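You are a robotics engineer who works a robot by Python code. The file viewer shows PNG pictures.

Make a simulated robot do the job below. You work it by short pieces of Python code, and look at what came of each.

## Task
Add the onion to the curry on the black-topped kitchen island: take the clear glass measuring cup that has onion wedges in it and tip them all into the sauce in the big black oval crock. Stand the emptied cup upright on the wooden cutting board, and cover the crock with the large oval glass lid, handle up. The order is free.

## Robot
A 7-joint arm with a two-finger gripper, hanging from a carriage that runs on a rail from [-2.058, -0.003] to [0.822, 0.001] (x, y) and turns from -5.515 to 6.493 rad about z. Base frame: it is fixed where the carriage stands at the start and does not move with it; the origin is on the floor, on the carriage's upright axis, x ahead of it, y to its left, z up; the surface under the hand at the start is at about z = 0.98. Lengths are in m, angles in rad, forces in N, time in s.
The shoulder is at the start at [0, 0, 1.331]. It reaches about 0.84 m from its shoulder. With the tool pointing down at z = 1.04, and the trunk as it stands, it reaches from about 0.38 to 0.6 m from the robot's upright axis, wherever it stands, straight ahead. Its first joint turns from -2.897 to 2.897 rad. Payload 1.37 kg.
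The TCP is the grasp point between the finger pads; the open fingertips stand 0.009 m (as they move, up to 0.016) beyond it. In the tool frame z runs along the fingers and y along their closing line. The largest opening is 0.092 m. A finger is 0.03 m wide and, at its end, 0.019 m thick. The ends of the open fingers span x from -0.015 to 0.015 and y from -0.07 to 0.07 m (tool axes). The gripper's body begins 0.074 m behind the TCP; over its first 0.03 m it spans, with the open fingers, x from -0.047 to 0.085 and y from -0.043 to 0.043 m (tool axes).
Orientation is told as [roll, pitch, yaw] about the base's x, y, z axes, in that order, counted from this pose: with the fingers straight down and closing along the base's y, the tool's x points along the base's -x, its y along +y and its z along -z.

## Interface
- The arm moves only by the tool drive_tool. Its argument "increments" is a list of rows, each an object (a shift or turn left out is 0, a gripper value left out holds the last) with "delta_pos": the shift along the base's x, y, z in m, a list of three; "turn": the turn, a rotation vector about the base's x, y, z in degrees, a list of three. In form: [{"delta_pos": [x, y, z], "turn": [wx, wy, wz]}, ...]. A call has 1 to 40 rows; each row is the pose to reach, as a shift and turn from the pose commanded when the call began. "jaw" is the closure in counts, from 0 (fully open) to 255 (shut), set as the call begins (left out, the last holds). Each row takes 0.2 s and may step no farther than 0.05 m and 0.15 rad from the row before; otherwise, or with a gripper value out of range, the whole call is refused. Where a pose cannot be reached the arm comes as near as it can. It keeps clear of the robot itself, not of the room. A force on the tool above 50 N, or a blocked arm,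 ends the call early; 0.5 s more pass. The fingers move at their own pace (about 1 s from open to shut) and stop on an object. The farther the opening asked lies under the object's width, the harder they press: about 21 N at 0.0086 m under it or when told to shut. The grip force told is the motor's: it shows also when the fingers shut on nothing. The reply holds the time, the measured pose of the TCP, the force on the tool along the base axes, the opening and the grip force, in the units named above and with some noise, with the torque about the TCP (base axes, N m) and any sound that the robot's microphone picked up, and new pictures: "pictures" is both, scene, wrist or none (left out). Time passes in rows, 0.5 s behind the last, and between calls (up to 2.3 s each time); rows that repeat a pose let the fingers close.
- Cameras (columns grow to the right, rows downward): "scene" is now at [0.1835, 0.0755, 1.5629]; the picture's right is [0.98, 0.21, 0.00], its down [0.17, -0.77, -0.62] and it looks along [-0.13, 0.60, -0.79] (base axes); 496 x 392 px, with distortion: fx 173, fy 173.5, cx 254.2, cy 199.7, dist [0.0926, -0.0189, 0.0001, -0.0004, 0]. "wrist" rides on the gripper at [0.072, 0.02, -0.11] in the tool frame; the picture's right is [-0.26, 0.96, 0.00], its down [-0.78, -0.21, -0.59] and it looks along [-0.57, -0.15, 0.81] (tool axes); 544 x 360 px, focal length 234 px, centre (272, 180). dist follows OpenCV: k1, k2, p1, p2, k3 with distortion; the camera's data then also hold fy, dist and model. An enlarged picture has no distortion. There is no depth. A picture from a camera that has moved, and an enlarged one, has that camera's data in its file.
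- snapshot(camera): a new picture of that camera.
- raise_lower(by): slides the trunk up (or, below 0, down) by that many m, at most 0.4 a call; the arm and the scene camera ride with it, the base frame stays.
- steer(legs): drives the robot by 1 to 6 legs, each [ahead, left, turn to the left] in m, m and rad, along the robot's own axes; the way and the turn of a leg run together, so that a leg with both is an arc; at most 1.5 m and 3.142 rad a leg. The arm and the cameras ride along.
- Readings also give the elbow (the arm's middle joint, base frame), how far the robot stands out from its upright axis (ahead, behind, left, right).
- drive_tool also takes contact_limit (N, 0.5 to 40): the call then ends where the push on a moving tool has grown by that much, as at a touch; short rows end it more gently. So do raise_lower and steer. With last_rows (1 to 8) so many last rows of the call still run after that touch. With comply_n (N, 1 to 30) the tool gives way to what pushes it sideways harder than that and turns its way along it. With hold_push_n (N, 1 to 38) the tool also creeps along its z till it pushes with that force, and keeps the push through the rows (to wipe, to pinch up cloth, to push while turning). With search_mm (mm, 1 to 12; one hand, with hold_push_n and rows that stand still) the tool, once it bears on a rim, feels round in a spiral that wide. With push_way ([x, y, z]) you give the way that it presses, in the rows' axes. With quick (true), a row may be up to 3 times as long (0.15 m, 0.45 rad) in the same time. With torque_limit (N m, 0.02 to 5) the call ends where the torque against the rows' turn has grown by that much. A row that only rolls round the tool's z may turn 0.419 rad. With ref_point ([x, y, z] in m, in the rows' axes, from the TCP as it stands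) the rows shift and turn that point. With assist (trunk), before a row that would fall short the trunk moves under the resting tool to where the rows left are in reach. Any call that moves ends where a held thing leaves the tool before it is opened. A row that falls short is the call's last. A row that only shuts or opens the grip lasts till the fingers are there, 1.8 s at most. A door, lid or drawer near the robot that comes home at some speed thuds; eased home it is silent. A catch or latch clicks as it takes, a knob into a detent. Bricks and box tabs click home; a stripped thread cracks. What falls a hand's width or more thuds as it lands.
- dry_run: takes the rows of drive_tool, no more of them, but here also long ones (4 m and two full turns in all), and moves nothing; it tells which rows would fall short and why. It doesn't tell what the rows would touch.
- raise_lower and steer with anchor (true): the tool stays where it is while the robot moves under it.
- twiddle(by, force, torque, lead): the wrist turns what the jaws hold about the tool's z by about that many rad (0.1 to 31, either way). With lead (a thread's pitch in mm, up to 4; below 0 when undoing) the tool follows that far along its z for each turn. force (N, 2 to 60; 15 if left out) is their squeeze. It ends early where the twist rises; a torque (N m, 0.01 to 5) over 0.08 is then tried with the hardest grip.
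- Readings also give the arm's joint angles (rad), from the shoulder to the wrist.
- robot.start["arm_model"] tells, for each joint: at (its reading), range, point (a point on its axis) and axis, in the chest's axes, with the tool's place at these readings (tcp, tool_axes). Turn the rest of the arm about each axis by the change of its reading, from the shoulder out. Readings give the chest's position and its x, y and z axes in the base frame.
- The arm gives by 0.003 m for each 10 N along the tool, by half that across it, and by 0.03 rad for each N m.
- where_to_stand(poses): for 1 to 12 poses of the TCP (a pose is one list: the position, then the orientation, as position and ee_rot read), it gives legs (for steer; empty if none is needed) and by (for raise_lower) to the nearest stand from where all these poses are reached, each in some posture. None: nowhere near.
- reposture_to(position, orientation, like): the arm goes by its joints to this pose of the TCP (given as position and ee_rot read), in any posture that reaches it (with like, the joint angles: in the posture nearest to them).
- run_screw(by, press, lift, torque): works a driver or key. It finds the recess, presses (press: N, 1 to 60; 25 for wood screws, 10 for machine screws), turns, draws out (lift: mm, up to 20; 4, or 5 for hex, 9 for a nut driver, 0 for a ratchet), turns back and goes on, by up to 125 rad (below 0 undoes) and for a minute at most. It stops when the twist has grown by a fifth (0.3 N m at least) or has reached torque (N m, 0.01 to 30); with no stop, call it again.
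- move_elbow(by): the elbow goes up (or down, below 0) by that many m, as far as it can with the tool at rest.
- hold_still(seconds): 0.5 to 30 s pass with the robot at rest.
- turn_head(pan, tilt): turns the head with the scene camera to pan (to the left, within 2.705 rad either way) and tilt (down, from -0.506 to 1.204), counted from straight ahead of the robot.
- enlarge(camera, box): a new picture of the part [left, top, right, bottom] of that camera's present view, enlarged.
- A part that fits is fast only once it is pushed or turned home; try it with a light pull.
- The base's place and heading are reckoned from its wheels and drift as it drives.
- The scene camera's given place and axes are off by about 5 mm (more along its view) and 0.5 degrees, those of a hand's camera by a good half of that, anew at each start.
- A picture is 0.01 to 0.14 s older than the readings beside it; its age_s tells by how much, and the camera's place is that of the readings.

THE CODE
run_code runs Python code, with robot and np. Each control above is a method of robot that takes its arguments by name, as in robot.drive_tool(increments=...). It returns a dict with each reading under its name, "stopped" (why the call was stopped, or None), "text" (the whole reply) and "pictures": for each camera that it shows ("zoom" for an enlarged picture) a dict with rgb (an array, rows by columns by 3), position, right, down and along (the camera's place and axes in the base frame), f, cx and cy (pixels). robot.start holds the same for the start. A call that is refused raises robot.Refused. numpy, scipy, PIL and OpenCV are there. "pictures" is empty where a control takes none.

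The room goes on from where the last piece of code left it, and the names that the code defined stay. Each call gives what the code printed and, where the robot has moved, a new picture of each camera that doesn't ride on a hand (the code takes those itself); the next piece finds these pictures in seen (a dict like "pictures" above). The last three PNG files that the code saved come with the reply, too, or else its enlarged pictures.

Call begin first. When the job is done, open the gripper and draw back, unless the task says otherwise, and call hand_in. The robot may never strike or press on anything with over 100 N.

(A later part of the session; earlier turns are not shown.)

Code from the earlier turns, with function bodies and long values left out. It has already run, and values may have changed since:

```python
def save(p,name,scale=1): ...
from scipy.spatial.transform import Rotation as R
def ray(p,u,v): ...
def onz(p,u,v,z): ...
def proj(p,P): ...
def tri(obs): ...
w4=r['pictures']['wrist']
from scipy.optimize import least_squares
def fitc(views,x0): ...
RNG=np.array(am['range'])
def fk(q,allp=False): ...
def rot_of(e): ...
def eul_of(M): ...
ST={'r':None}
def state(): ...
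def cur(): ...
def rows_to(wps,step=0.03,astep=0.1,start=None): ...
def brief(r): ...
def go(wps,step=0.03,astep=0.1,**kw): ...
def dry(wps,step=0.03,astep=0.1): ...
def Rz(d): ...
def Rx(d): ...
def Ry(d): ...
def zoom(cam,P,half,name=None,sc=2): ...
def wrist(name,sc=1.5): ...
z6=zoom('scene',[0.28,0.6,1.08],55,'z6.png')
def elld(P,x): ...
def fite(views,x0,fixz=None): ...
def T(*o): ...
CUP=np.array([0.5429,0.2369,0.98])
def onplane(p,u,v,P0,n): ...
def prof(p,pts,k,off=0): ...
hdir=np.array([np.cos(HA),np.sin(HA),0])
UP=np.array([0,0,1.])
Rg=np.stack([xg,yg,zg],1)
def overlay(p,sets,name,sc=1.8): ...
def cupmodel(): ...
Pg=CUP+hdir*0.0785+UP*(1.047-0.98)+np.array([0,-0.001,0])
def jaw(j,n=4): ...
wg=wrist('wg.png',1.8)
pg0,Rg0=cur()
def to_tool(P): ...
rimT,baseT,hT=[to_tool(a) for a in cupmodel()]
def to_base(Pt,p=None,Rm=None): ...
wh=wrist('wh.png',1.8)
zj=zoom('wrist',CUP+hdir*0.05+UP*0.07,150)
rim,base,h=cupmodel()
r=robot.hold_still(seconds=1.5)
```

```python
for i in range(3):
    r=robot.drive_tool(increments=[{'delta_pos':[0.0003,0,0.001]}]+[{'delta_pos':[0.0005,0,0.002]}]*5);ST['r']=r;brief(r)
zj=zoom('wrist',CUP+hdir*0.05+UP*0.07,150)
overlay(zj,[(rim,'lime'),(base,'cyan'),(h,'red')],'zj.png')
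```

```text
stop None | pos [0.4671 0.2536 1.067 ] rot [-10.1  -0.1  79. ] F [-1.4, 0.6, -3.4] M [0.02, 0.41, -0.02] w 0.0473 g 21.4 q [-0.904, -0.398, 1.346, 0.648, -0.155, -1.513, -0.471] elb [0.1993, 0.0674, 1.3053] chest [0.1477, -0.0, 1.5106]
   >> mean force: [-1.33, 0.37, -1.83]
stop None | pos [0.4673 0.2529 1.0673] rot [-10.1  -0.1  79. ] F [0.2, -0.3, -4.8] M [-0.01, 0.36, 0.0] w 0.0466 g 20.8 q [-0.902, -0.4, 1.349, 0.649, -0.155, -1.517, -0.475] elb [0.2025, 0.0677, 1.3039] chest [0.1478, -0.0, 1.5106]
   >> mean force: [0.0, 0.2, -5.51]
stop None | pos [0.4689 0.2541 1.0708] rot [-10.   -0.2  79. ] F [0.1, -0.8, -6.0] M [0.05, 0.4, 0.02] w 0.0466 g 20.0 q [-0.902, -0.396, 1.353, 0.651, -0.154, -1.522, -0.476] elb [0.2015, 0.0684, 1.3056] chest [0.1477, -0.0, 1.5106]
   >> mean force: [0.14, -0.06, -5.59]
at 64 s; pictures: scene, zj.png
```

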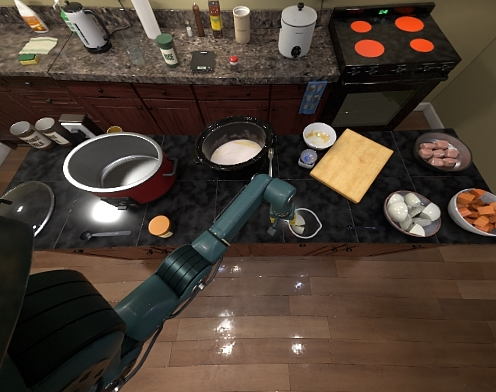

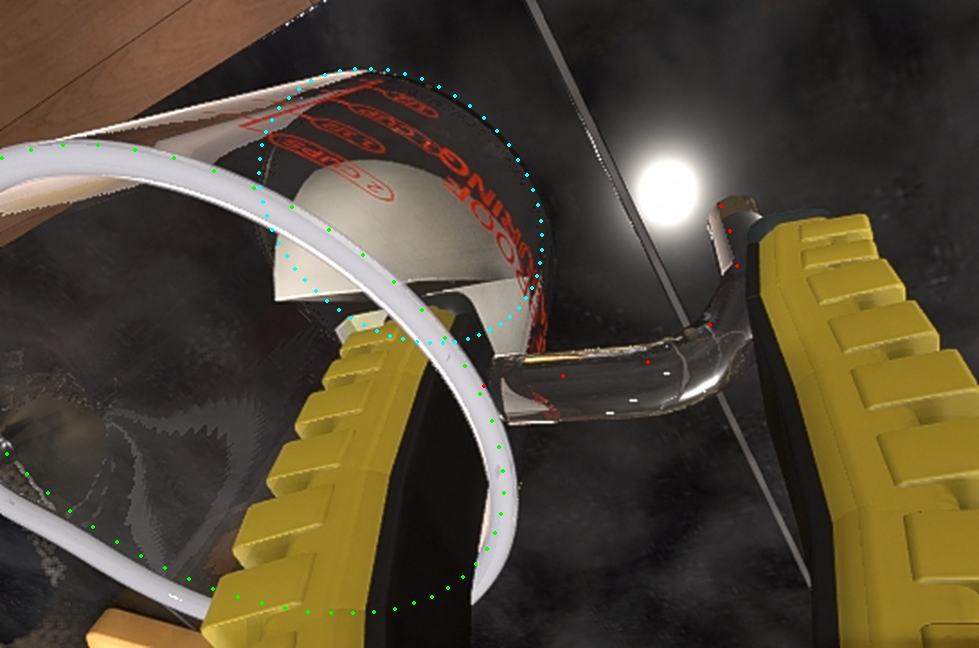

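```python
r=robot.hold_still(seconds=3);ST['r']=r;brief(r)
def rel(d,n=3,rep=3,**kw):
    d=np.array(d,float)
    r=robot.drive_tool(increments=[{'delta_pos':(d*(i+1)/n).tolist()} for i in range(n)]+[{'delta_pos':d.tolist()}]*rep,**kw);ST['r']=r;brief(r);return r
rel([0,0,-0.003]);rel([0,0,-0.002])
```

```text
stop None | pos [0.4689 0.2541 1.0708] rot [-10.   -0.2  79. ] F [0.4, 0.1, -6.1] M [0.07, 0.41, 0.01] w 0.0466 g 20.6 q [-0.902, -0.396, 1.353, 0.651, -0.154, -1.522, -0.476] elb [0.2015, 0.0684, 1.3056] chest [0.1477, -0.0, 1.5106]
   >> mean force: [-0.18, -0.07, -5.98]
stop None | pos [0.4681 0.2531 1.0672] rot [-10.3  -0.1  78.8] F [0.1, 1.4, -4.1] M [-0.07, 0.33, -0.03] w 0.0466 g 19.7 q [-0.904, -0.393, 1.344, 0.646, -0.161, -1.515, -0.471] elb [0.2035, 0.0678, 1.3044] chest [0.1478, -0.0001, 1.5106]
   >> mean force: [-0.03, -0.65, -4.38]
stop None | pos [0.468  0.2534 1.0668] rot [-10.3  -0.2  79. ] F [-0.8, 0.7, -1.3] M [-0.05, 0.2, 0.02] w 0.0466 g 20.1 q [-0.906, -0.394, 1.344, 0.648, -0.161, -1.511, -0.471] elb [0.2035, 0.0678, 1.3044] chest [0.1478, 0.0001, 1.5106]
   >> mean force: [-0.35, 1.01, -2.03]
at 70 s; pictures: scene
```

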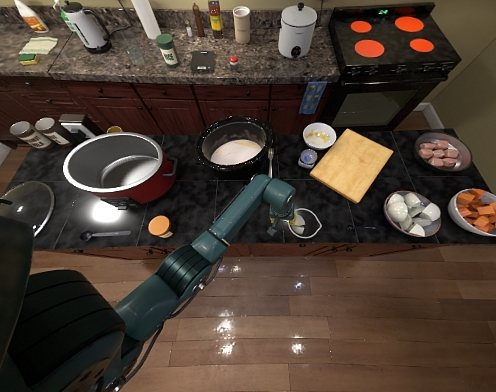

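```python
rel([0,0,0.006]);rel([0,0.07,0],n=14)
zk=zoom('wrist',CUP+hdir*0.05+UP*0.07+[0,0.07,0],150,'zk.png',1.8)
rel([0,0,-0.005]);rel([0,0,-0.002])
```

```text
stop None | pos [0.4697 0.2533 1.0707] rot [-9.9 -0.1 79.1] F [-0.2, 0.1, -6.2] M [0.06, 0.44, 0.0] w 0.0466 g 19.9 q [-0.901, -0.394, 1.351, 0.651, -0.154, -1.524, -0.478] elb [0.2004, 0.068, 1.3088] chest [0.1477, -0.0, 1.5106]
   >> mean force: [0.06, 0.08, -6.15]
stop None | pos [0.4717 0.3217 1.0731] rot [-10.5  -0.5  78.8] F [-0.4, -0.2, -6.1] M [0.03, 0.42, -0.01] w 0.0466 g 20.0 q [-1.002, -0.106, 1.192, 0.497, -0.169, -1.508, -0.372] elb [0.2236, 0.1137, 1.314] chest [0.1478, -0.0001, 1.5106]
   >> mean force: [-0.11, -0.07, -5.72]
stop None | pos [0.4689 0.3236 1.0678] rot [-10.5  -0.5  78.8] F [-0.1, 0.5, -6.3] M [0.09, 0.39, 0.0] w 0.0466 g 19.9 q [-1.004, -0.101, 1.178, 0.49, -0.169, -1.494, -0.368] elb [0.2226, 0.1168, 1.3137] chest [0.1478, -0.0001, 1.5106]
   >> mean force: [0.06, -0.07, -5.55]
stop None | pos [0.4691 0.3233 1.0674] rot [-10.8  -0.4  79. ] F [-0.8, 1.1, -3.5] M [0.0, 0.31, 0.05] w 0.0466 g 20.1 q [-1.005, -0.105, 1.178, 0.494, -0.173, -1.492, -0.368] elb [0.2216, 0.113, 1.3132] chest [0.1478, 0.0001, 1.5106]
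   >> mean force: [-0.2, 0.66, -3.38]
at 78 s; pictures: scene, zk.png
```

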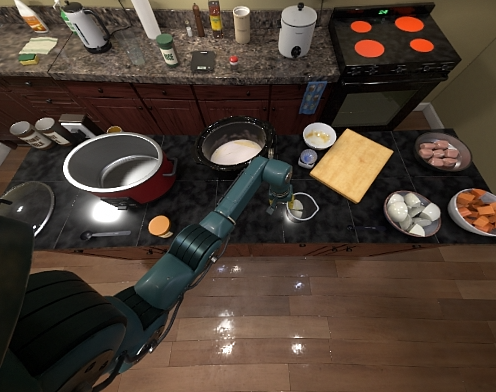

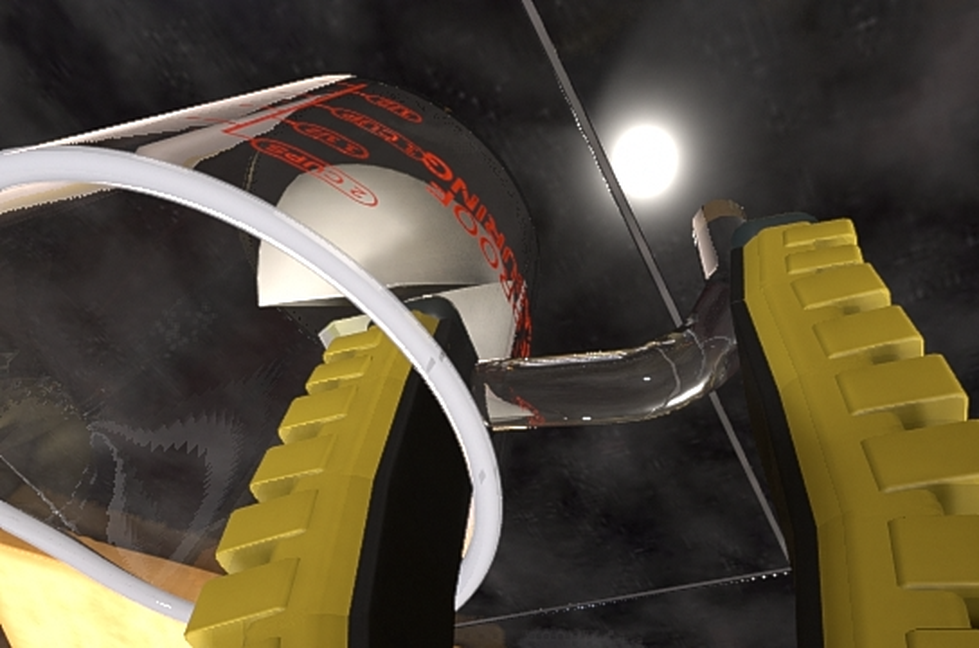

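```python
rel([0,0,-0.0015])
jaw(36,6)
p,Rm=cur()
CUP=CUP+[0.002,0.070,0]
Pg=CUP+hdir*0.0785+UP*(1.045-0.98)+np.array([0,-0.002,0])
go([(Pg,Rg)],step=0.008,contact_limit=3)
zk=zoom('wrist',CUP+hdir*0.05+UP*0.07,170)
rim,base,h=cupmodel()
overlay(zk,[(rim,'lime'),(base,'cyan'),(h,'red')],'zk.png')
```

```text
stop None | pos [0.4691 0.3244 1.0668] rot [-11.   -0.3  79. ] F [-0.3, 0.6, -0.2] M [-0.1, 0.13, 0.0] w 0.0466 g 20.0 q [-1.009, -0.105, 1.176, 0.492, -0.178, -1.491, -0.363] elb [0.2193, 0.1155, 1.3161] chest [0.1479, 0.0001, 1.5106]
   >> mean force: [-0.32, 1.03, -1.05]
stop None | pos [0.4674 0.3234 1.0675] rot [-11.   -0.2  79. ] F [0.3, -0.1, 0.1] M [0.0, -0.02, -0.04] w 0.0797 g 0.6 q [-1.011, -0.108, 1.178, 0.496, -0.178, -1.492, -0.363] elb [0.2193, 0.1155, 1.3161] chest [0.1479, 0.0001, 1.5106]
   >> mean force: [0.11, 0.11, -0.24]
stop None | pos [0.471  0.3207 1.0416] rot [-10.5   0.   79.1] F [-0.1, -0.5, -0.9] M [-0.01, -0.02, -0.01] w 0.0797 g 1.5 q [-0.998, -0.08, 1.115, 0.468, -0.171, -1.435, -0.367] elb [0.2233, 0.1198, 1.3054] chest [0.1479, 0.0001, 1.5106]
at 83 s; pictures: scene, zk.png
```

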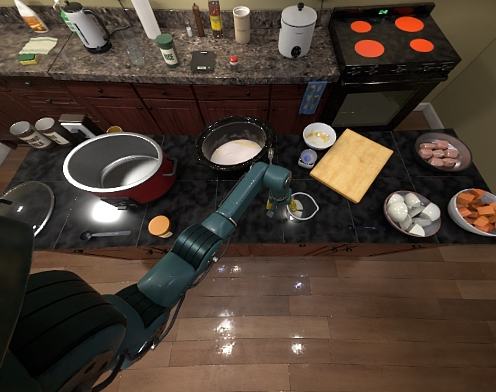

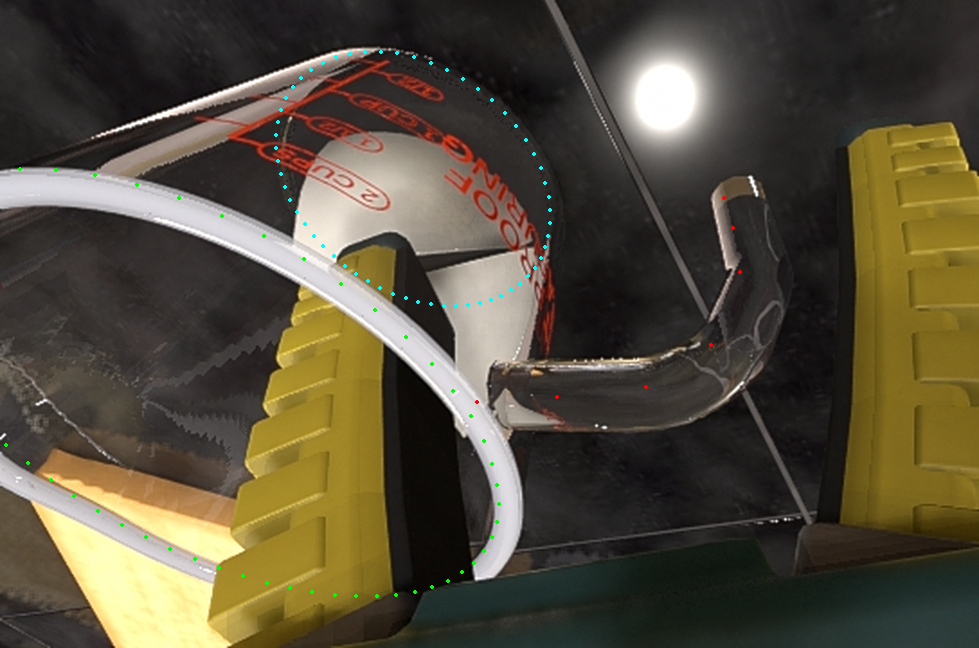

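```python
rel([-0.002,0,0.0])
jaw(95);jaw(255,6)
zl=zoom('wrist',CUP+hdir*0.05+UP*0.07,170,'zl.png',1.8)
for i in range(4): rel([0,0,0.002],n=2,rep=4)
zm=zoom('wrist',CUP+hdir*0.05+UP*0.075,170,'zm.png',1.8)
```

```text
stop None | pos [0.4678 0.3197 1.042 ] rot [-10.5  -0.1  79.1] F [-0.7, 0.1, 0.0] M [0.0, 0.03, -0.01] w 0.0797 g 0.9 q [-1.002, -0.089, 1.121, 0.473, -0.171, -1.436, -0.361] elb [0.2219, 0.1162, 1.3043] chest [0.1479, 0.0001, 1.5106]
   >> mean force: [-0.14, -0.23, -0.19]
stop None | pos [0.4681 0.3197 1.042 ] rot [-10.4  -0.1  79. ] F [0.7, 0.2, -0.6] M [0.06, 0.17, 0.02] w 0.0604 g 5.0 q [-1.0, -0.086, 1.119, 0.471, -0.168, -1.438, -0.365] elb [0.2242, 0.1157, 1.3049] chest [0.148, 0.0001, 1.5106]
   >> mean force: [0.9, 0.33, 0.11]
stop None | pos [0.4674 0.3199 1.0422] rot [-10.5  -0.1  79. ] F [-0.8, 0.3, -0.3] M [-0.02, 0.26, -0.01] w 0.06 g 18.6 q [-1.002, -0.091, 1.121, 0.475, -0.169, -1.436, -0.363] elb [0.2208, 0.1141, 1.308] chest [0.1479, 0.0001, 1.5106]
   >> mean force: [-0.09, 0.03, 0.21]
stop None | pos [0.4666 0.319  1.0419] rot [-10.   -0.1  79.1] F [0.8, -0.4, -2.9] M [0.03, 0.41, 0.03] w 0.06 g 18.7 q [-0.998, -0.093, 1.124, 0.475, -0.164, -1.442, -0.367] elb [0.2233, 0.1145, 1.3075] chest [0.1477, -0.0, 1.5106]
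   >> mean force: [0.05, 0.28, -2.13]
stop None | pos [0.4676 0.3181 1.0436] rot [-10.   -0.1  79.1] F [0.0, 0.1, -6.3] M [0.03, 0.39, 0.0] w 0.06 g 18.2 q [-0.998, -0.096, 1.129, 0.478, -0.164, -1.447, -0.368] elb [0.2233, 0.1145, 1.3075] chest [0.1477, -0.0001, 1.5106]
   >> mean force: [-0.16, -0.29, -5.5]
stop None | pos [0.4663 0.3194 1.0458] rot [-10.   -0.1  79.1] F [0.2, -0.2, -5.9] M [0.04, 0.41, 0.0] w 0.0597 g 17.7 q [-0.998, -0.098, 1.133, 0.482, -0.164, -1.45, -0.37] elb [0.2233, 0.1145, 1.3075] chest [0.1477, -0.0001, 1.5106]
   >> mean force: [-0.09, 0.12, -5.54]
stop None | pos [0.4673 0.3194 1.0485] rot [-10.1  -0.1  79.1] F [0.0, 0.5, -5.9] M [0.03, 0.41, -0.04] w 0.0597 g 18.4 q [-0.998, -0.098, 1.138, 0.483, -0.164, -1.456, -0.37] elb [0.2185, 0.1158, 1.3051] chest [0.1477, -0.0001, 1.5106]
   >> mean force: [-0.09, 0.12, -5.94]
at 93 s; pictures: scene, zl.png, zm.png
```

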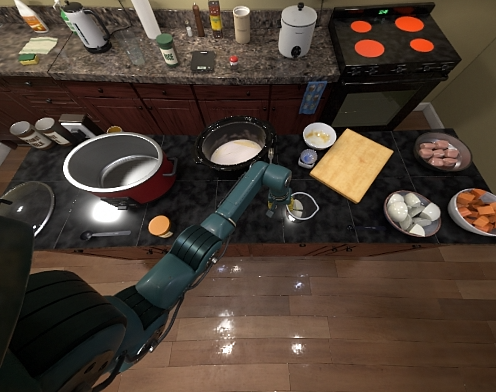

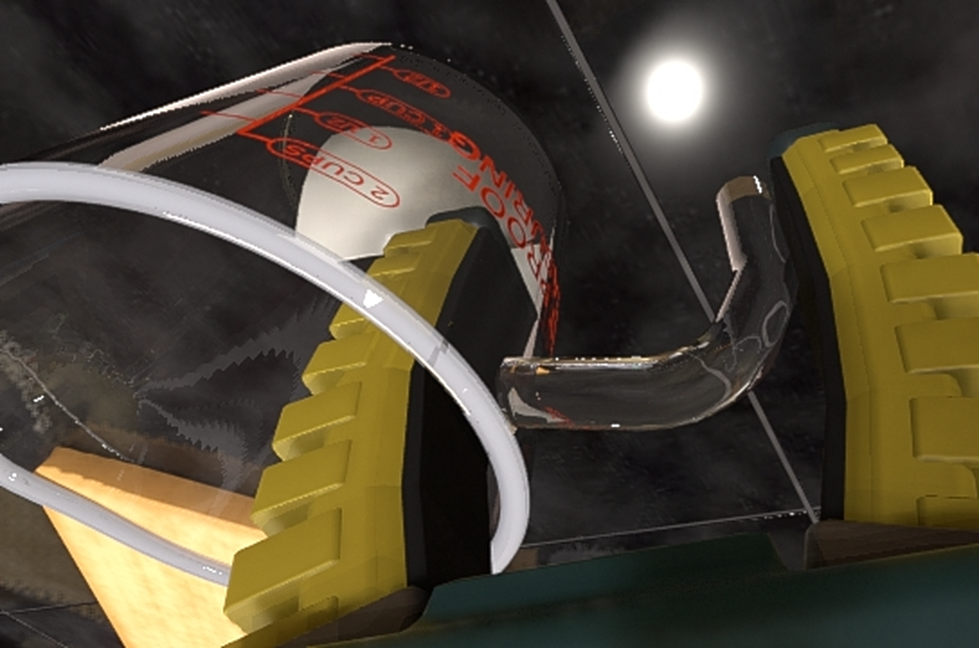

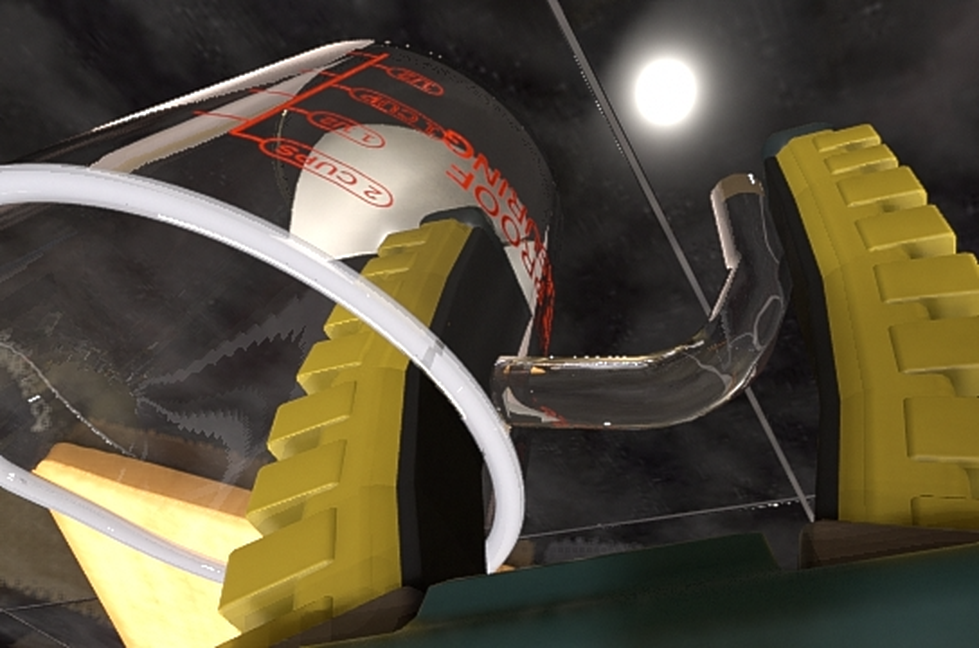

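```python
wA=wrist('wA.png',1.8)
rows=[]
for k_ in range(3): rows+=[{'delta_pos':[0,0,0.008]},{'delta_pos':[0,0,0.016]},{'delta_pos':[0,0,0.008]},{'delta_pos':[0,0,0.001]}]
for k_ in range(2): rows+=[{'delta_pos':[0.015,0,0.004]},{'delta_pos':[0,0,0.004]},{'delta_pos':[0,0.015,0.004]},{'delta_pos':[0,0,0.004]}]
rows+=[{'delta_pos':[0,0,0.004]}]*4
r=robot.drive_tool(increments=rows);ST['r']=r;brief(r)
r=robot.hold_still(seconds=4);ST['r']=r;brief(r)
wB=wrist('wB.png',1.8)
bl=(wA['rgb'].astype(float)*0.5+wB['rgb'].astype(float)*0.5); save({'rgb':bl},'bl.png',1.8)
```

```text
stop None | pos [0.4662 0.3195 1.0542] rot [-10.5   0.   79.1] F [0.2, -0.4, -5.5] M [0.05, 0.38, 0.01] w 0.0597 g 18.4 q [-1.007, -0.105, 1.138, 0.51, -0.175, -1.477, -0.365] elb [0.22, 0.1143, 1.3077] chest [0.1477, -0.0001, 1.5106]
   >> mean force: [-0.04, -0.23, -5.56]
stop None | pos [0.4662 0.3195 1.0542] rot [-10.5   0.   79.1] F [0.0, -0.5, -6.7] M [0.04, 0.4, 0.01] w 0.0597 g 18.5 q [-1.007, -0.105, 1.138, 0.511, -0.175, -1.477, -0.365] elb [0.2178, 0.1116, 1.3055] chest [0.1477, -0.0001, 1.5106]
   >> mean force: [-0.09, 0.08, -5.77]
at 102 s; pictures: scene, wA.png, wB.png, bl.png
```

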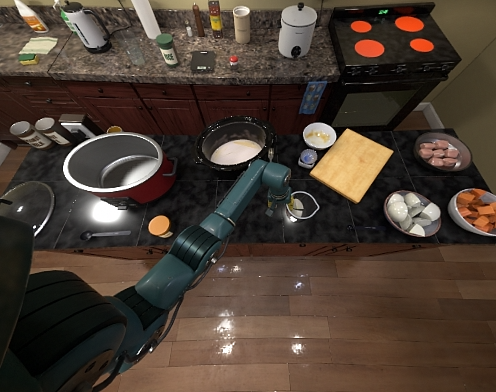

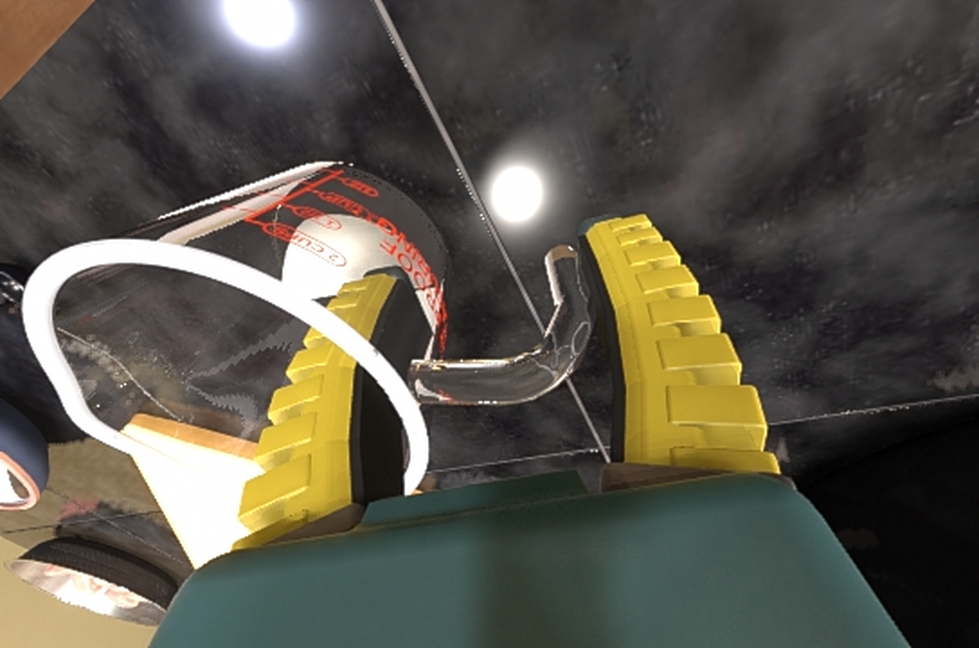

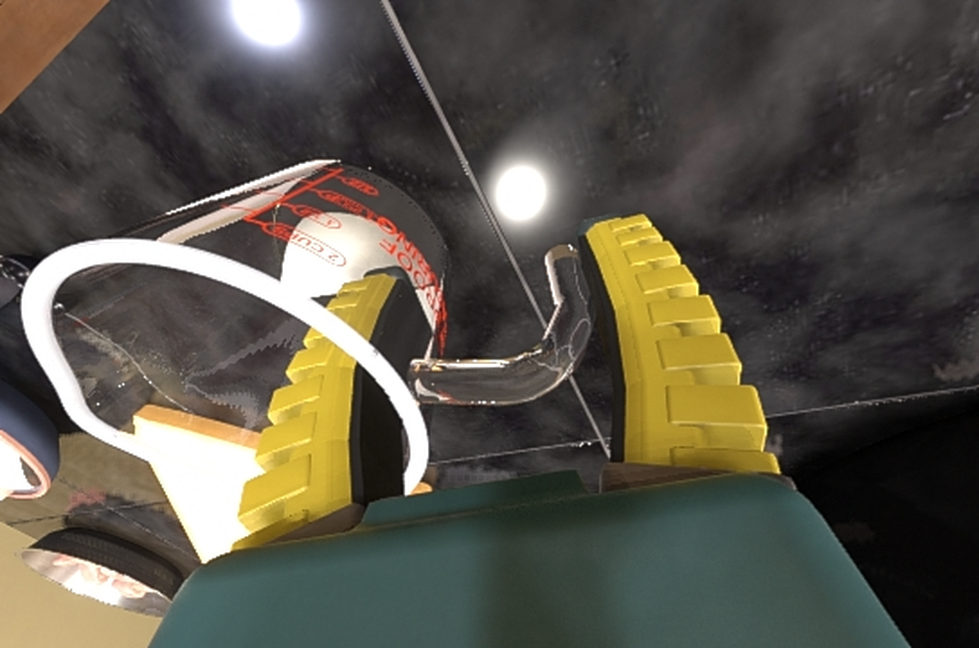

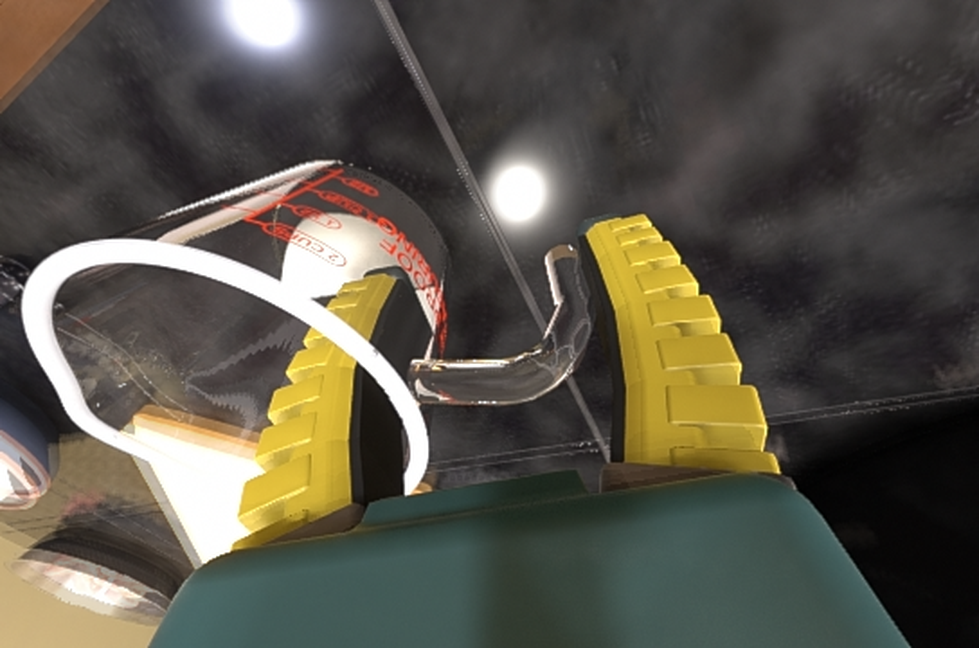

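```python
print('tile crossing by scene',onz(z6,316/2,651/2,0.98),'by wrist (0.1745,0.4861)')
print('tile crossing2 by scene', onz(z6,857/2,642/2,0.98),'wrist',onz(w4,552/1.5,135/1.5,0.98))
pg0=np.array([0.4674,0.3199,1.0422]);Rg0=rot_of(np.radians([-10.3,-0.1,79.0]))
CUP=np.array([0.5425,0.3059,0.98])
rimT,baseT,hT=[to_tool(a) for a in cupmodel()]
overlay(wB,[(to_base(rimT),'lime'),(to_base(baseT),'cyan'),(to_base(hT),'red')],'wB.png')
lipT=hT[-1]; botT=to_tool(CUP)[0]
def Rcup(psi,th):
    h_=np.array([np.cos(np.radians(psi)),np.sin(np.radians(psi)),0]); ax=np.cross(h_,UP)
    return R.from_rotvec(ax*np.radians(th)).as_matrix()@Rz(psi-169.0)@Rg0
def pose_lip(L,psi,th):
    Rm=Rcup(psi,th); return np.array(L)-Rm@lipT,Rm
def pose_bot(B,psi,th=0):
    Rm=Rcup(psi,th); return np.array(B)-Rm@botT,Rm
def info(p,Rm):
    allp=np.vstack([rimT,baseT,hT])@Rm.T+p
    print('tcp',p.round(3),'lip',(p+Rm@lipT).round(3),'minz',allp[:,2].min().round(3),'wrist',(p-Rm[:,2]*0.223).round(3),'toolz',Rm[:,2].round(2))
W=[pose_lip([0.60,0.295,1.10],169,20),pose_lip([0.56,0.30,1.20],169,30),pose_lip([0.42,0.36,1.21],120,35),pose_lip([0.25,0.47,1.21],79,45),pose_lip([0.267,0.58,1.19],79,60),pose_lip([0.272,0.61,1.16],79,85),pose_lip([0.274,0.615,1.15],79,105),pose_lip([0.274,0.615,1.15],79,125)]
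for w in W: info(*w)
dry(W,step=0.05,astep=0.14)
```

```text
tile crossing by scene [0.1679 0.4953 0.98  ] by wrist (0.1745,0.4861)
tile crossing2 by scene [0.4716 0.5003 0.98  ] wrist [0.4809 0.4872 0.98  ]
tcp [0.457 0.322 1.117] lip [0.6   0.295 1.1  ] minz 1.02 wrist [0.494 0.315 1.337] toolz [-0.17  0.03 -0.99]
tcp [0.422 0.326 1.242] lip [0.56 0.3  1.2 ] minz 1.131 wrist [0.496 0.312 1.452] toolz [-0.33  0.07 -0.94]
tcp [0.351 0.478 1.264] lip [0.42 0.36 1.21] minz 1.147 wrist [0.398 0.397 1.467] toolz [-0.21  0.36 -0.91]
tcp [0.273 0.593 1.287] lip [0.25 0.47 1.21] minz 1.161 wrist [0.249 0.468 1.47 ] toolz [ 0.11  0.56 -0.82]
tcp [0.286 0.679 1.297] lip [0.267 0.58  1.19 ] minz 1.164 wrist [0.253 0.512 1.441] toolz [ 0.15  0.75 -0.65]
tcp [0.28  0.655 1.299] lip [0.272 0.61  1.16 ] minz 1.16 wrist [0.239 0.444 1.358] toolz [ 0.19  0.95 -0.26]
tcp [0.273 0.611 1.297] lip [0.274 0.615 1.15 ] minz 1.15 wrist [0.23  0.393 1.278] toolz [0.19 0.98 0.08]
tcp [0.263 0.562 1.286] lip [0.274 0.615 1.15 ] minz 1.15 wrist [0.224 0.363 1.193] toolz [0.18 0.89 0.42]
would fall short: row 29, 30, 31 (row 29: the arm can't take that pose from this posture; short by 0.014 m and 0.087 rad; another posture of the arm reaches the last pose; with assist the robot looks for a place from which the rows are in reach)
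at 102 s; pictures: scene, wB.png
```

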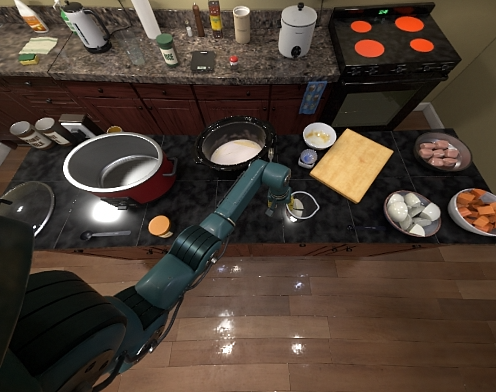

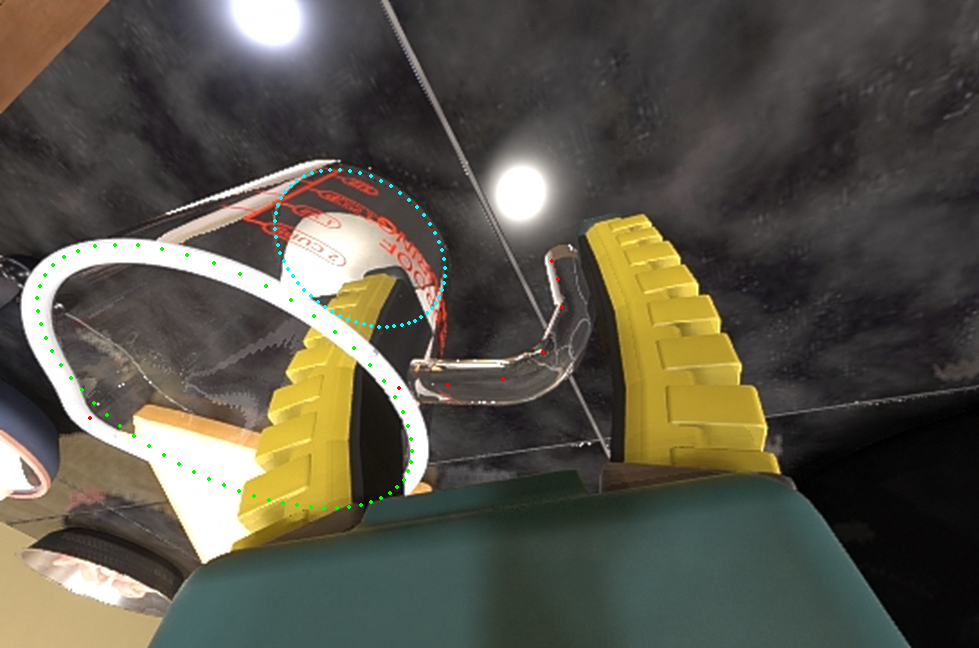

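```python
def ik(p,Rm,q0,chest,head=0.0,w=0.01):
    Rh=Rz(np.degrees(head)); pl=Rh.T@(np.array(p)-np.array(chest)); Rl=Rh.T@Rm
    def res(q):
        a,B=fk(q); return np.r_[a-pl,0.2*R.from_matrix(B@Rl.T).as_rotvec(),w*0.05*(q-q0)]
    s=least_squares(res,np.clip(q0,RNG[:,0]+1e-4,RNG[:,1]-1e-4),bounds=(RNG[:,0],RNG[:,1])); return s.x,np.linalg.norm(s.fun[:6])
q=np.array(ST['r']['joint angles']);ch=np.array(ST['r']['chest position'])
for w in W:
    q,e=ik(*w,q,ch); print(q.round(2),round(e,4),(fk(q,True)[2][3]+ch).round(3))
for psi in (60,70,78.4,88,100):
  for zz in (1.15,1.19):
    W2=W[:3]+[pose_lip([0.25,0.47,1.21],psi,45),pose_lip([0.267,0.58,1.19],psi,60),pose_lip([0.272,0.61,zz+0.01],psi,85),pose_lip([0.274,0.615,zz],psi,105),pose_lip([0.274,0.615,zz],psi,130)]
    print(psi,zz,len(rows_to(W2,0.05,0.14)),end=' ');dry(W2,step=0.05,astep=0.14)
```

```text
[-0.87  0.06  1.2   0.44  0.15 -1.79 -0.49] 0.0 [0.257 0.129 1.342]
[-0.85  0.15  1.63  0.07  0.33 -2.01 -0.41] 0.0 [0.259 0.127 1.424]
[-1.13  0.18  1.63  0.08  0.35 -1.63  0.67] 0.0 [0.221 0.155 1.429]
[-1.48  0.25  1.46  0.15 -0.06 -1.26  1.68] 0.0 [0.164 0.187 1.416]
[-1.48  0.49  1.12  0.15 -0.1  -0.9   1.7 ] 0.0 [0.168 0.227 1.415]
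[-1.5   0.01  1.2   0.51 -0.28 -0.44  1.85] 0.0 [0.159 0.159 1.332]
[-1.46  0.15  0.22  1.34 -0.91 -0.1   2.47] 0.0 [0.161 0.112 1.224]
[-1.52 -0.1   0.46  1.31  0.36  0.36  1.17] 0.0 [0.152 0.071 1.222]
60 1.15 34 would fall short: row 30, 31, 32, 33, 34 (row 30: joint 7 at its end (1 is at the shoulder); short by 0.005 m and 0.035 rad; another posture of the arm reaches the last pose; with assist the robot looks for a place from which the rows are in reach)
60 1.19 34 would fall short: row 31, 32, 33, 34 (row 31: joint 7 at its end (1 is at the shoulder); short by 0.007 m and 0.052 rad; another posture of the arm reaches the last pose; with assist the robot looks for a place from which the rows are in reach)
70 1.15 33 would fall short: row 30, 31, 32, 33 (row 30: joint 7 at its end (1 is at the shoulder); short by 0.015 m and 0.105 rad; another posture of the arm reaches the last pose; with assist the robot looks for a place from which the rows are in reach)
70 1.19 33 would fall short: row 30, 31, 32, 33 (row 30: joint 7 at its end (1 is at the shoulder); short by 0.005 m and 0.035 rad; another posture of the arm reaches the last pose; with assist the robot looks for a place from which the rows are in reach)
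78.4 1.15 32 would fall short: row 29, 30, 31, 32 (row 29: the arm can't take that pose from this posture; short by 0.013 m and 0.087 rad; another posture of the arm reaches the last pose; with assist the robot looks for a place from which the rows are in reach)
78.4 1.19 32 would fall short: row 29, 30, 31, 32 (row 29: the arm can't take that pose from this posture; short by 0.004 m and 0.035 rad; another posture of the arm reaches the last pose; with assist the robot looks for a place from which the rows are in reach)
88 1.15 31 every row is in reach
88 1.19 31 every row is in reach
100 1.15 30 every row is in reach
100 1.19 30 every row is in reach
at 102 s; pictures: scene
```

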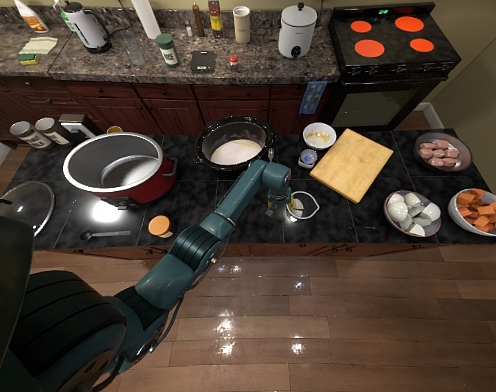

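```python
def gos(wps,step=0.02,astep=0.06,ease=True,**kw):
    # smooth start and stop along a polyline of poses
    p0,R0=cur(); ps=[(p0,R0)]+[(np.array(a,float),b) for a,b in wps]
    L=[max(np.linalg.norm(ps[i+1][0]-ps[i][0])/step,np.linalg.norm(R.from_matrix(ps[i+1][1]@ps[i][1].T).as_rotvec())/astep,1e-6) for i in range(len(ps)-1)]
    S=np.r_[0,np.cumsum(L)]; n=int(np.ceil(S[-1]))+3
    assert n<=40,n
    v=np.minimum(1,np.minimum(np.arange(1,n+1),np.arange(n,0,-1))/4); s=np.cumsum(v)/v.sum()*S[-1]
    rows=[]
    for x in s:
        i=min(np.searchsorted(S,x,side='right')-1,len(L)-1); t=(x-S[i])/L[i]
        p=ps[i][0]+(ps[i+1][0]-ps[i][0])*t; Rm=R.from_rotvec(R.from_matrix(ps[i+1][1]@ps[i][1].T).as_rotvec()*t).as_matrix()@ps[i][1]
        rows.append({'delta_pos':(p-p0).tolist(),'turn':np.degrees(R.from_matrix(Rm@R0.T).as_rotvec()).tolist()})
    d=robot.dry_run(increments=rows)['text']
    if 'every row' not in d: print('NOT RUN:',d); return None
    r=robot.drive_tool(increments=rows,**kw);ST['r']=r;brief(r);return r
gos([pose_lip([0.62,0.29,1.075],169,25)],step=0.008,astep=0.04)
wC=wrist('wC.png',1.8)
```

```text
stop None | pos [0.4807 0.3165 1.1054] rot [14.4  0.1 79. ] F [0.6, -0.1, -6.5] M [0.06, 0.34, -0.04] w 0.0597 g 17.9 q [-0.792, 0.241, 1.051, 0.344, 0.209, -1.772, -0.56] elb [0.2829, 0.1405, 1.35] chest [0.1478, -0.0, 1.5106]
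at 105 s; pictures: scene, wC.png
```

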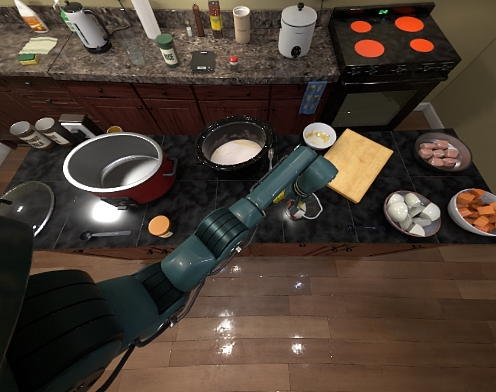

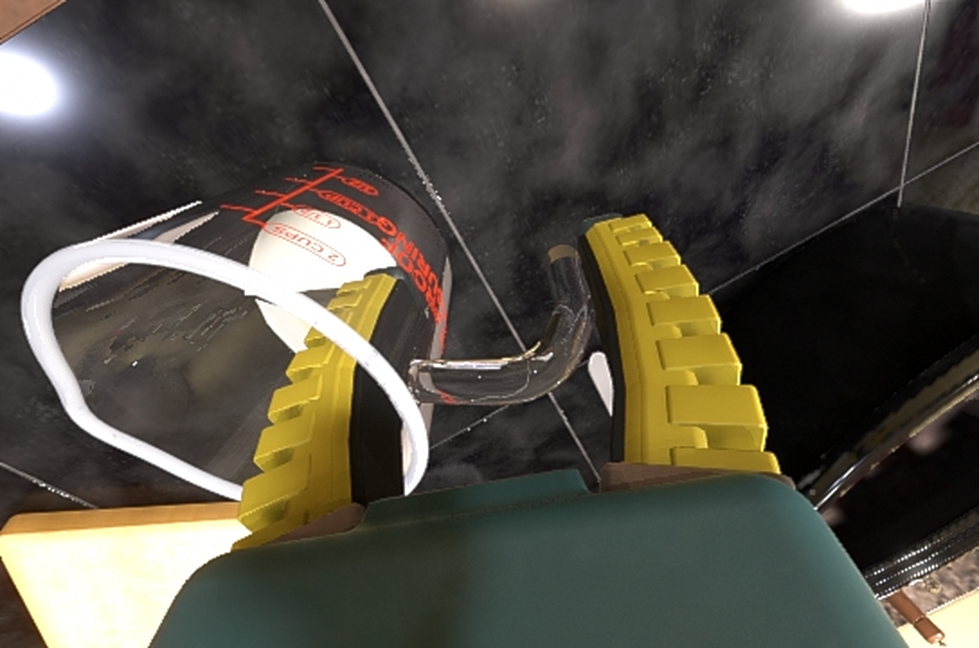

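```python
W=[pose_lip([0.53,0.28,1.15],140,28),pose_lip([0.44,0.31,1.225],115,32)]
for w in W: info(*w)
gos(W,step=0.012,astep=0.05)
W=[pose_lip([0.29,0.44,1.225],92,40)]
for w in W: info(*w)
if ST['r']['stopped'] is None and ST['r']['width']>0.057: gos(W,step=0.012,astep=0.05)
wD=wrist('wD.png',1.8)
zD=zoom('scene',[0.27,0.56,1.15],60,'zD.png')
```

```text
tcp [0.421 0.371 1.187] lip [0.53 0.28 1.15] minz 1.079 wrist [0.473 0.327 1.4  ] toolz [-0.23  0.2  -0.95]
tcp [0.381 0.436 1.272] lip [0.44  0.31  1.225] minz 1.158 wrist [0.415 0.361 1.479] toolz [-0.15  0.34 -0.93]
stop None | pos [0.3808 0.4372 1.27  ] rot [22.1 -0.2 24.8] F [0.4, 0.7, -5.8] M [0.27, 0.15, 0.02] w 0.0597 g 17.7 q [-1.061, 0.045, 1.497, 0.531, 0.319, -1.822, 0.745] elb [0.2263, 0.142, 1.3845] chest [0.1478, 0.0004, 1.5098]
tcp [0.285 0.571 1.291] lip [0.29  0.44  1.225] minz 1.169 wrist [0.288 0.461 1.485] toolz [-0.02  0.5  -0.87]
stop None | pos [0.2855 0.5707 1.2926] rot [29.4  0.   2.1] F [0.2, -0.3, -6.8] M [0.28, 0.03, -0.02] w 0.0597 g 18.1 q [-1.4, 0.281, 1.293, 0.45, 0.101, -1.524, 1.386] elb [0.1793, 0.1955, 1.3948] chest [0.1478, 0.0003, 1.5097]
at 114 s; pictures: scene, wD.png, zD.png
```

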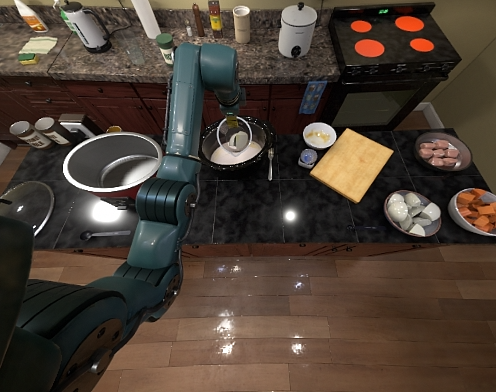

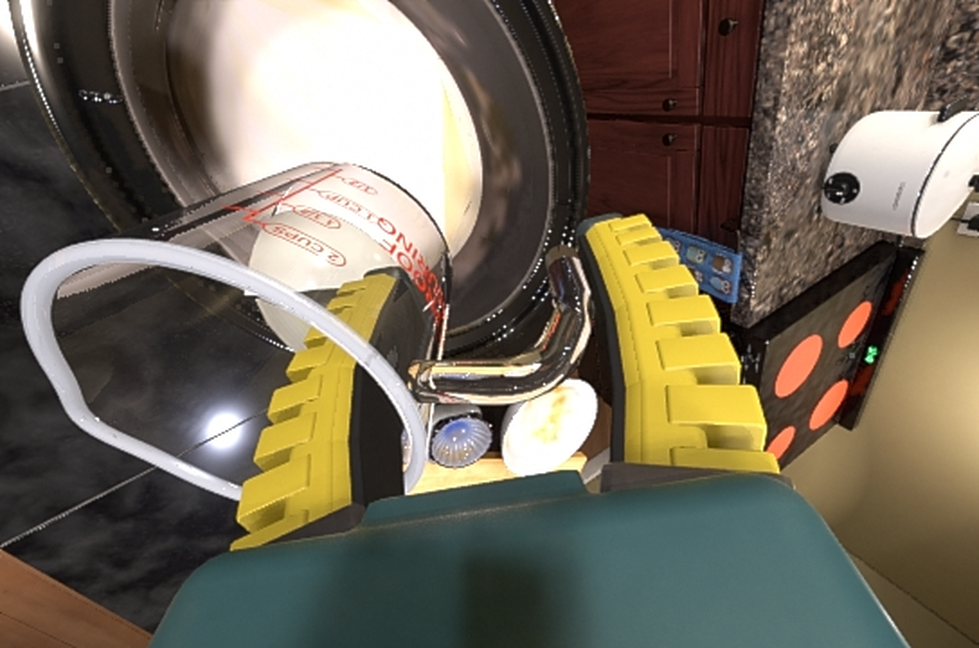

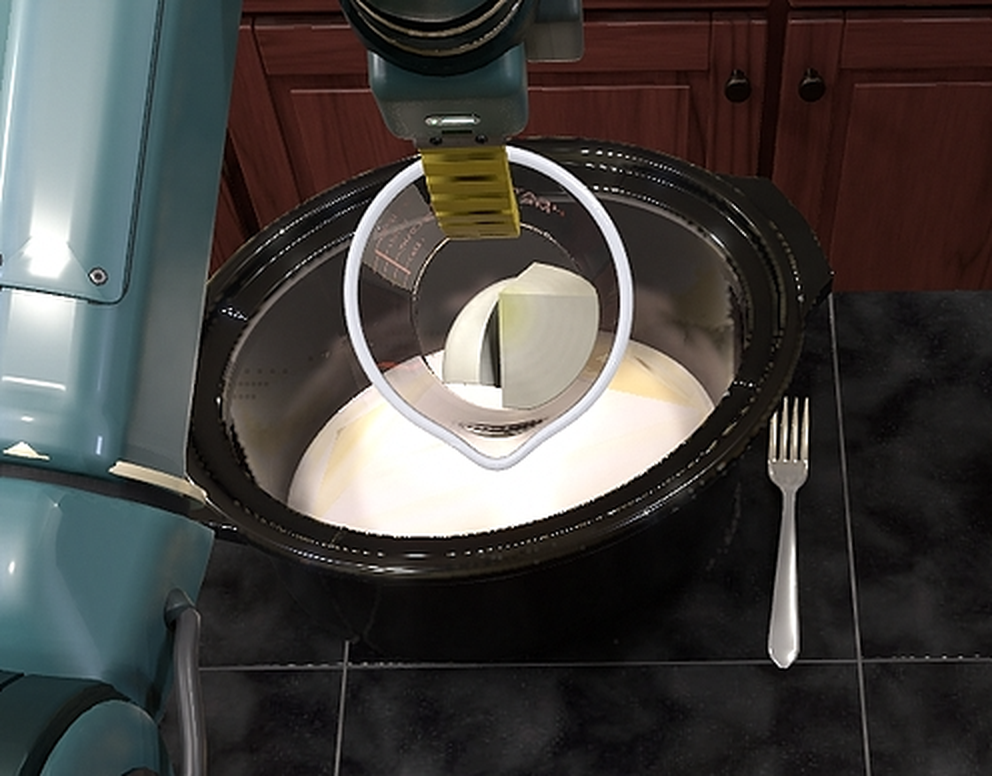

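```python
CR=np.array([0.269,0.599,1.13]);CRA=np.radians(27)
def ell(c,a,b,ang,n=72):
    t=np.linspace(0,2*np.pi,n,endpoint=False);x=a*np.cos(t);y=b*np.sin(t)
    return np.array(c)+np.stack([x*np.cos(ang)-y*np.sin(ang),x*np.sin(ang)+y*np.cos(ang),0*t],1)
overlay(wD,[(ell(CR,0.1746,0.142,CRA),'lime'),(ell([0.269,0.599,1.0145],0.1354,0.1083,CRA),'red')],'wD.png')
W=[pose_lip([0.275,0.55,1.20],92,55),pose_lip([0.272,0.615,1.17],92,72)]
for w in W: info(*w)
gos(W,step=0.012,astep=0.04)
wE=wrist('wE.png',1.8)
overlay(wE,[(ell(CR,0.1746,0.142,CRA),'lime'),(ell([0.269,0.599,1.0145],0.1354,0.1083,CRA),'red')],'wE.png')
zE=zoom('scene',[0.27,0.58,1.18],60,'zE.png')
```

```text
tcp [0.271 0.66  1.298] lip [0.275 0.55  1.2  ] minz 1.166 wrist [0.276 0.503 1.456] toolz [-0.02  0.7  -0.71]
tcp [0.269 0.691 1.295] lip [0.272 0.615 1.17 ] minz 1.164 wrist [0.275 0.495 1.401] toolz [-0.03  0.88 -0.47]
stop None | pos [0.2667 0.6923 1.2953] rot [61.5 -0.2  1.7] F [-0.4, -0.3, -5.6] M [0.03, 0.06, 0.0] w 0.0597 g 18.1 q [-1.44, 0.363, 0.984, 0.511, 0.195, -0.801, 1.353] elb [0.1777, 0.2157, 1.3653] chest [0.1479, 0.0003, 1.5098]
at 119 s; pictures: scene, wD.png, wE.png, zE.png
```

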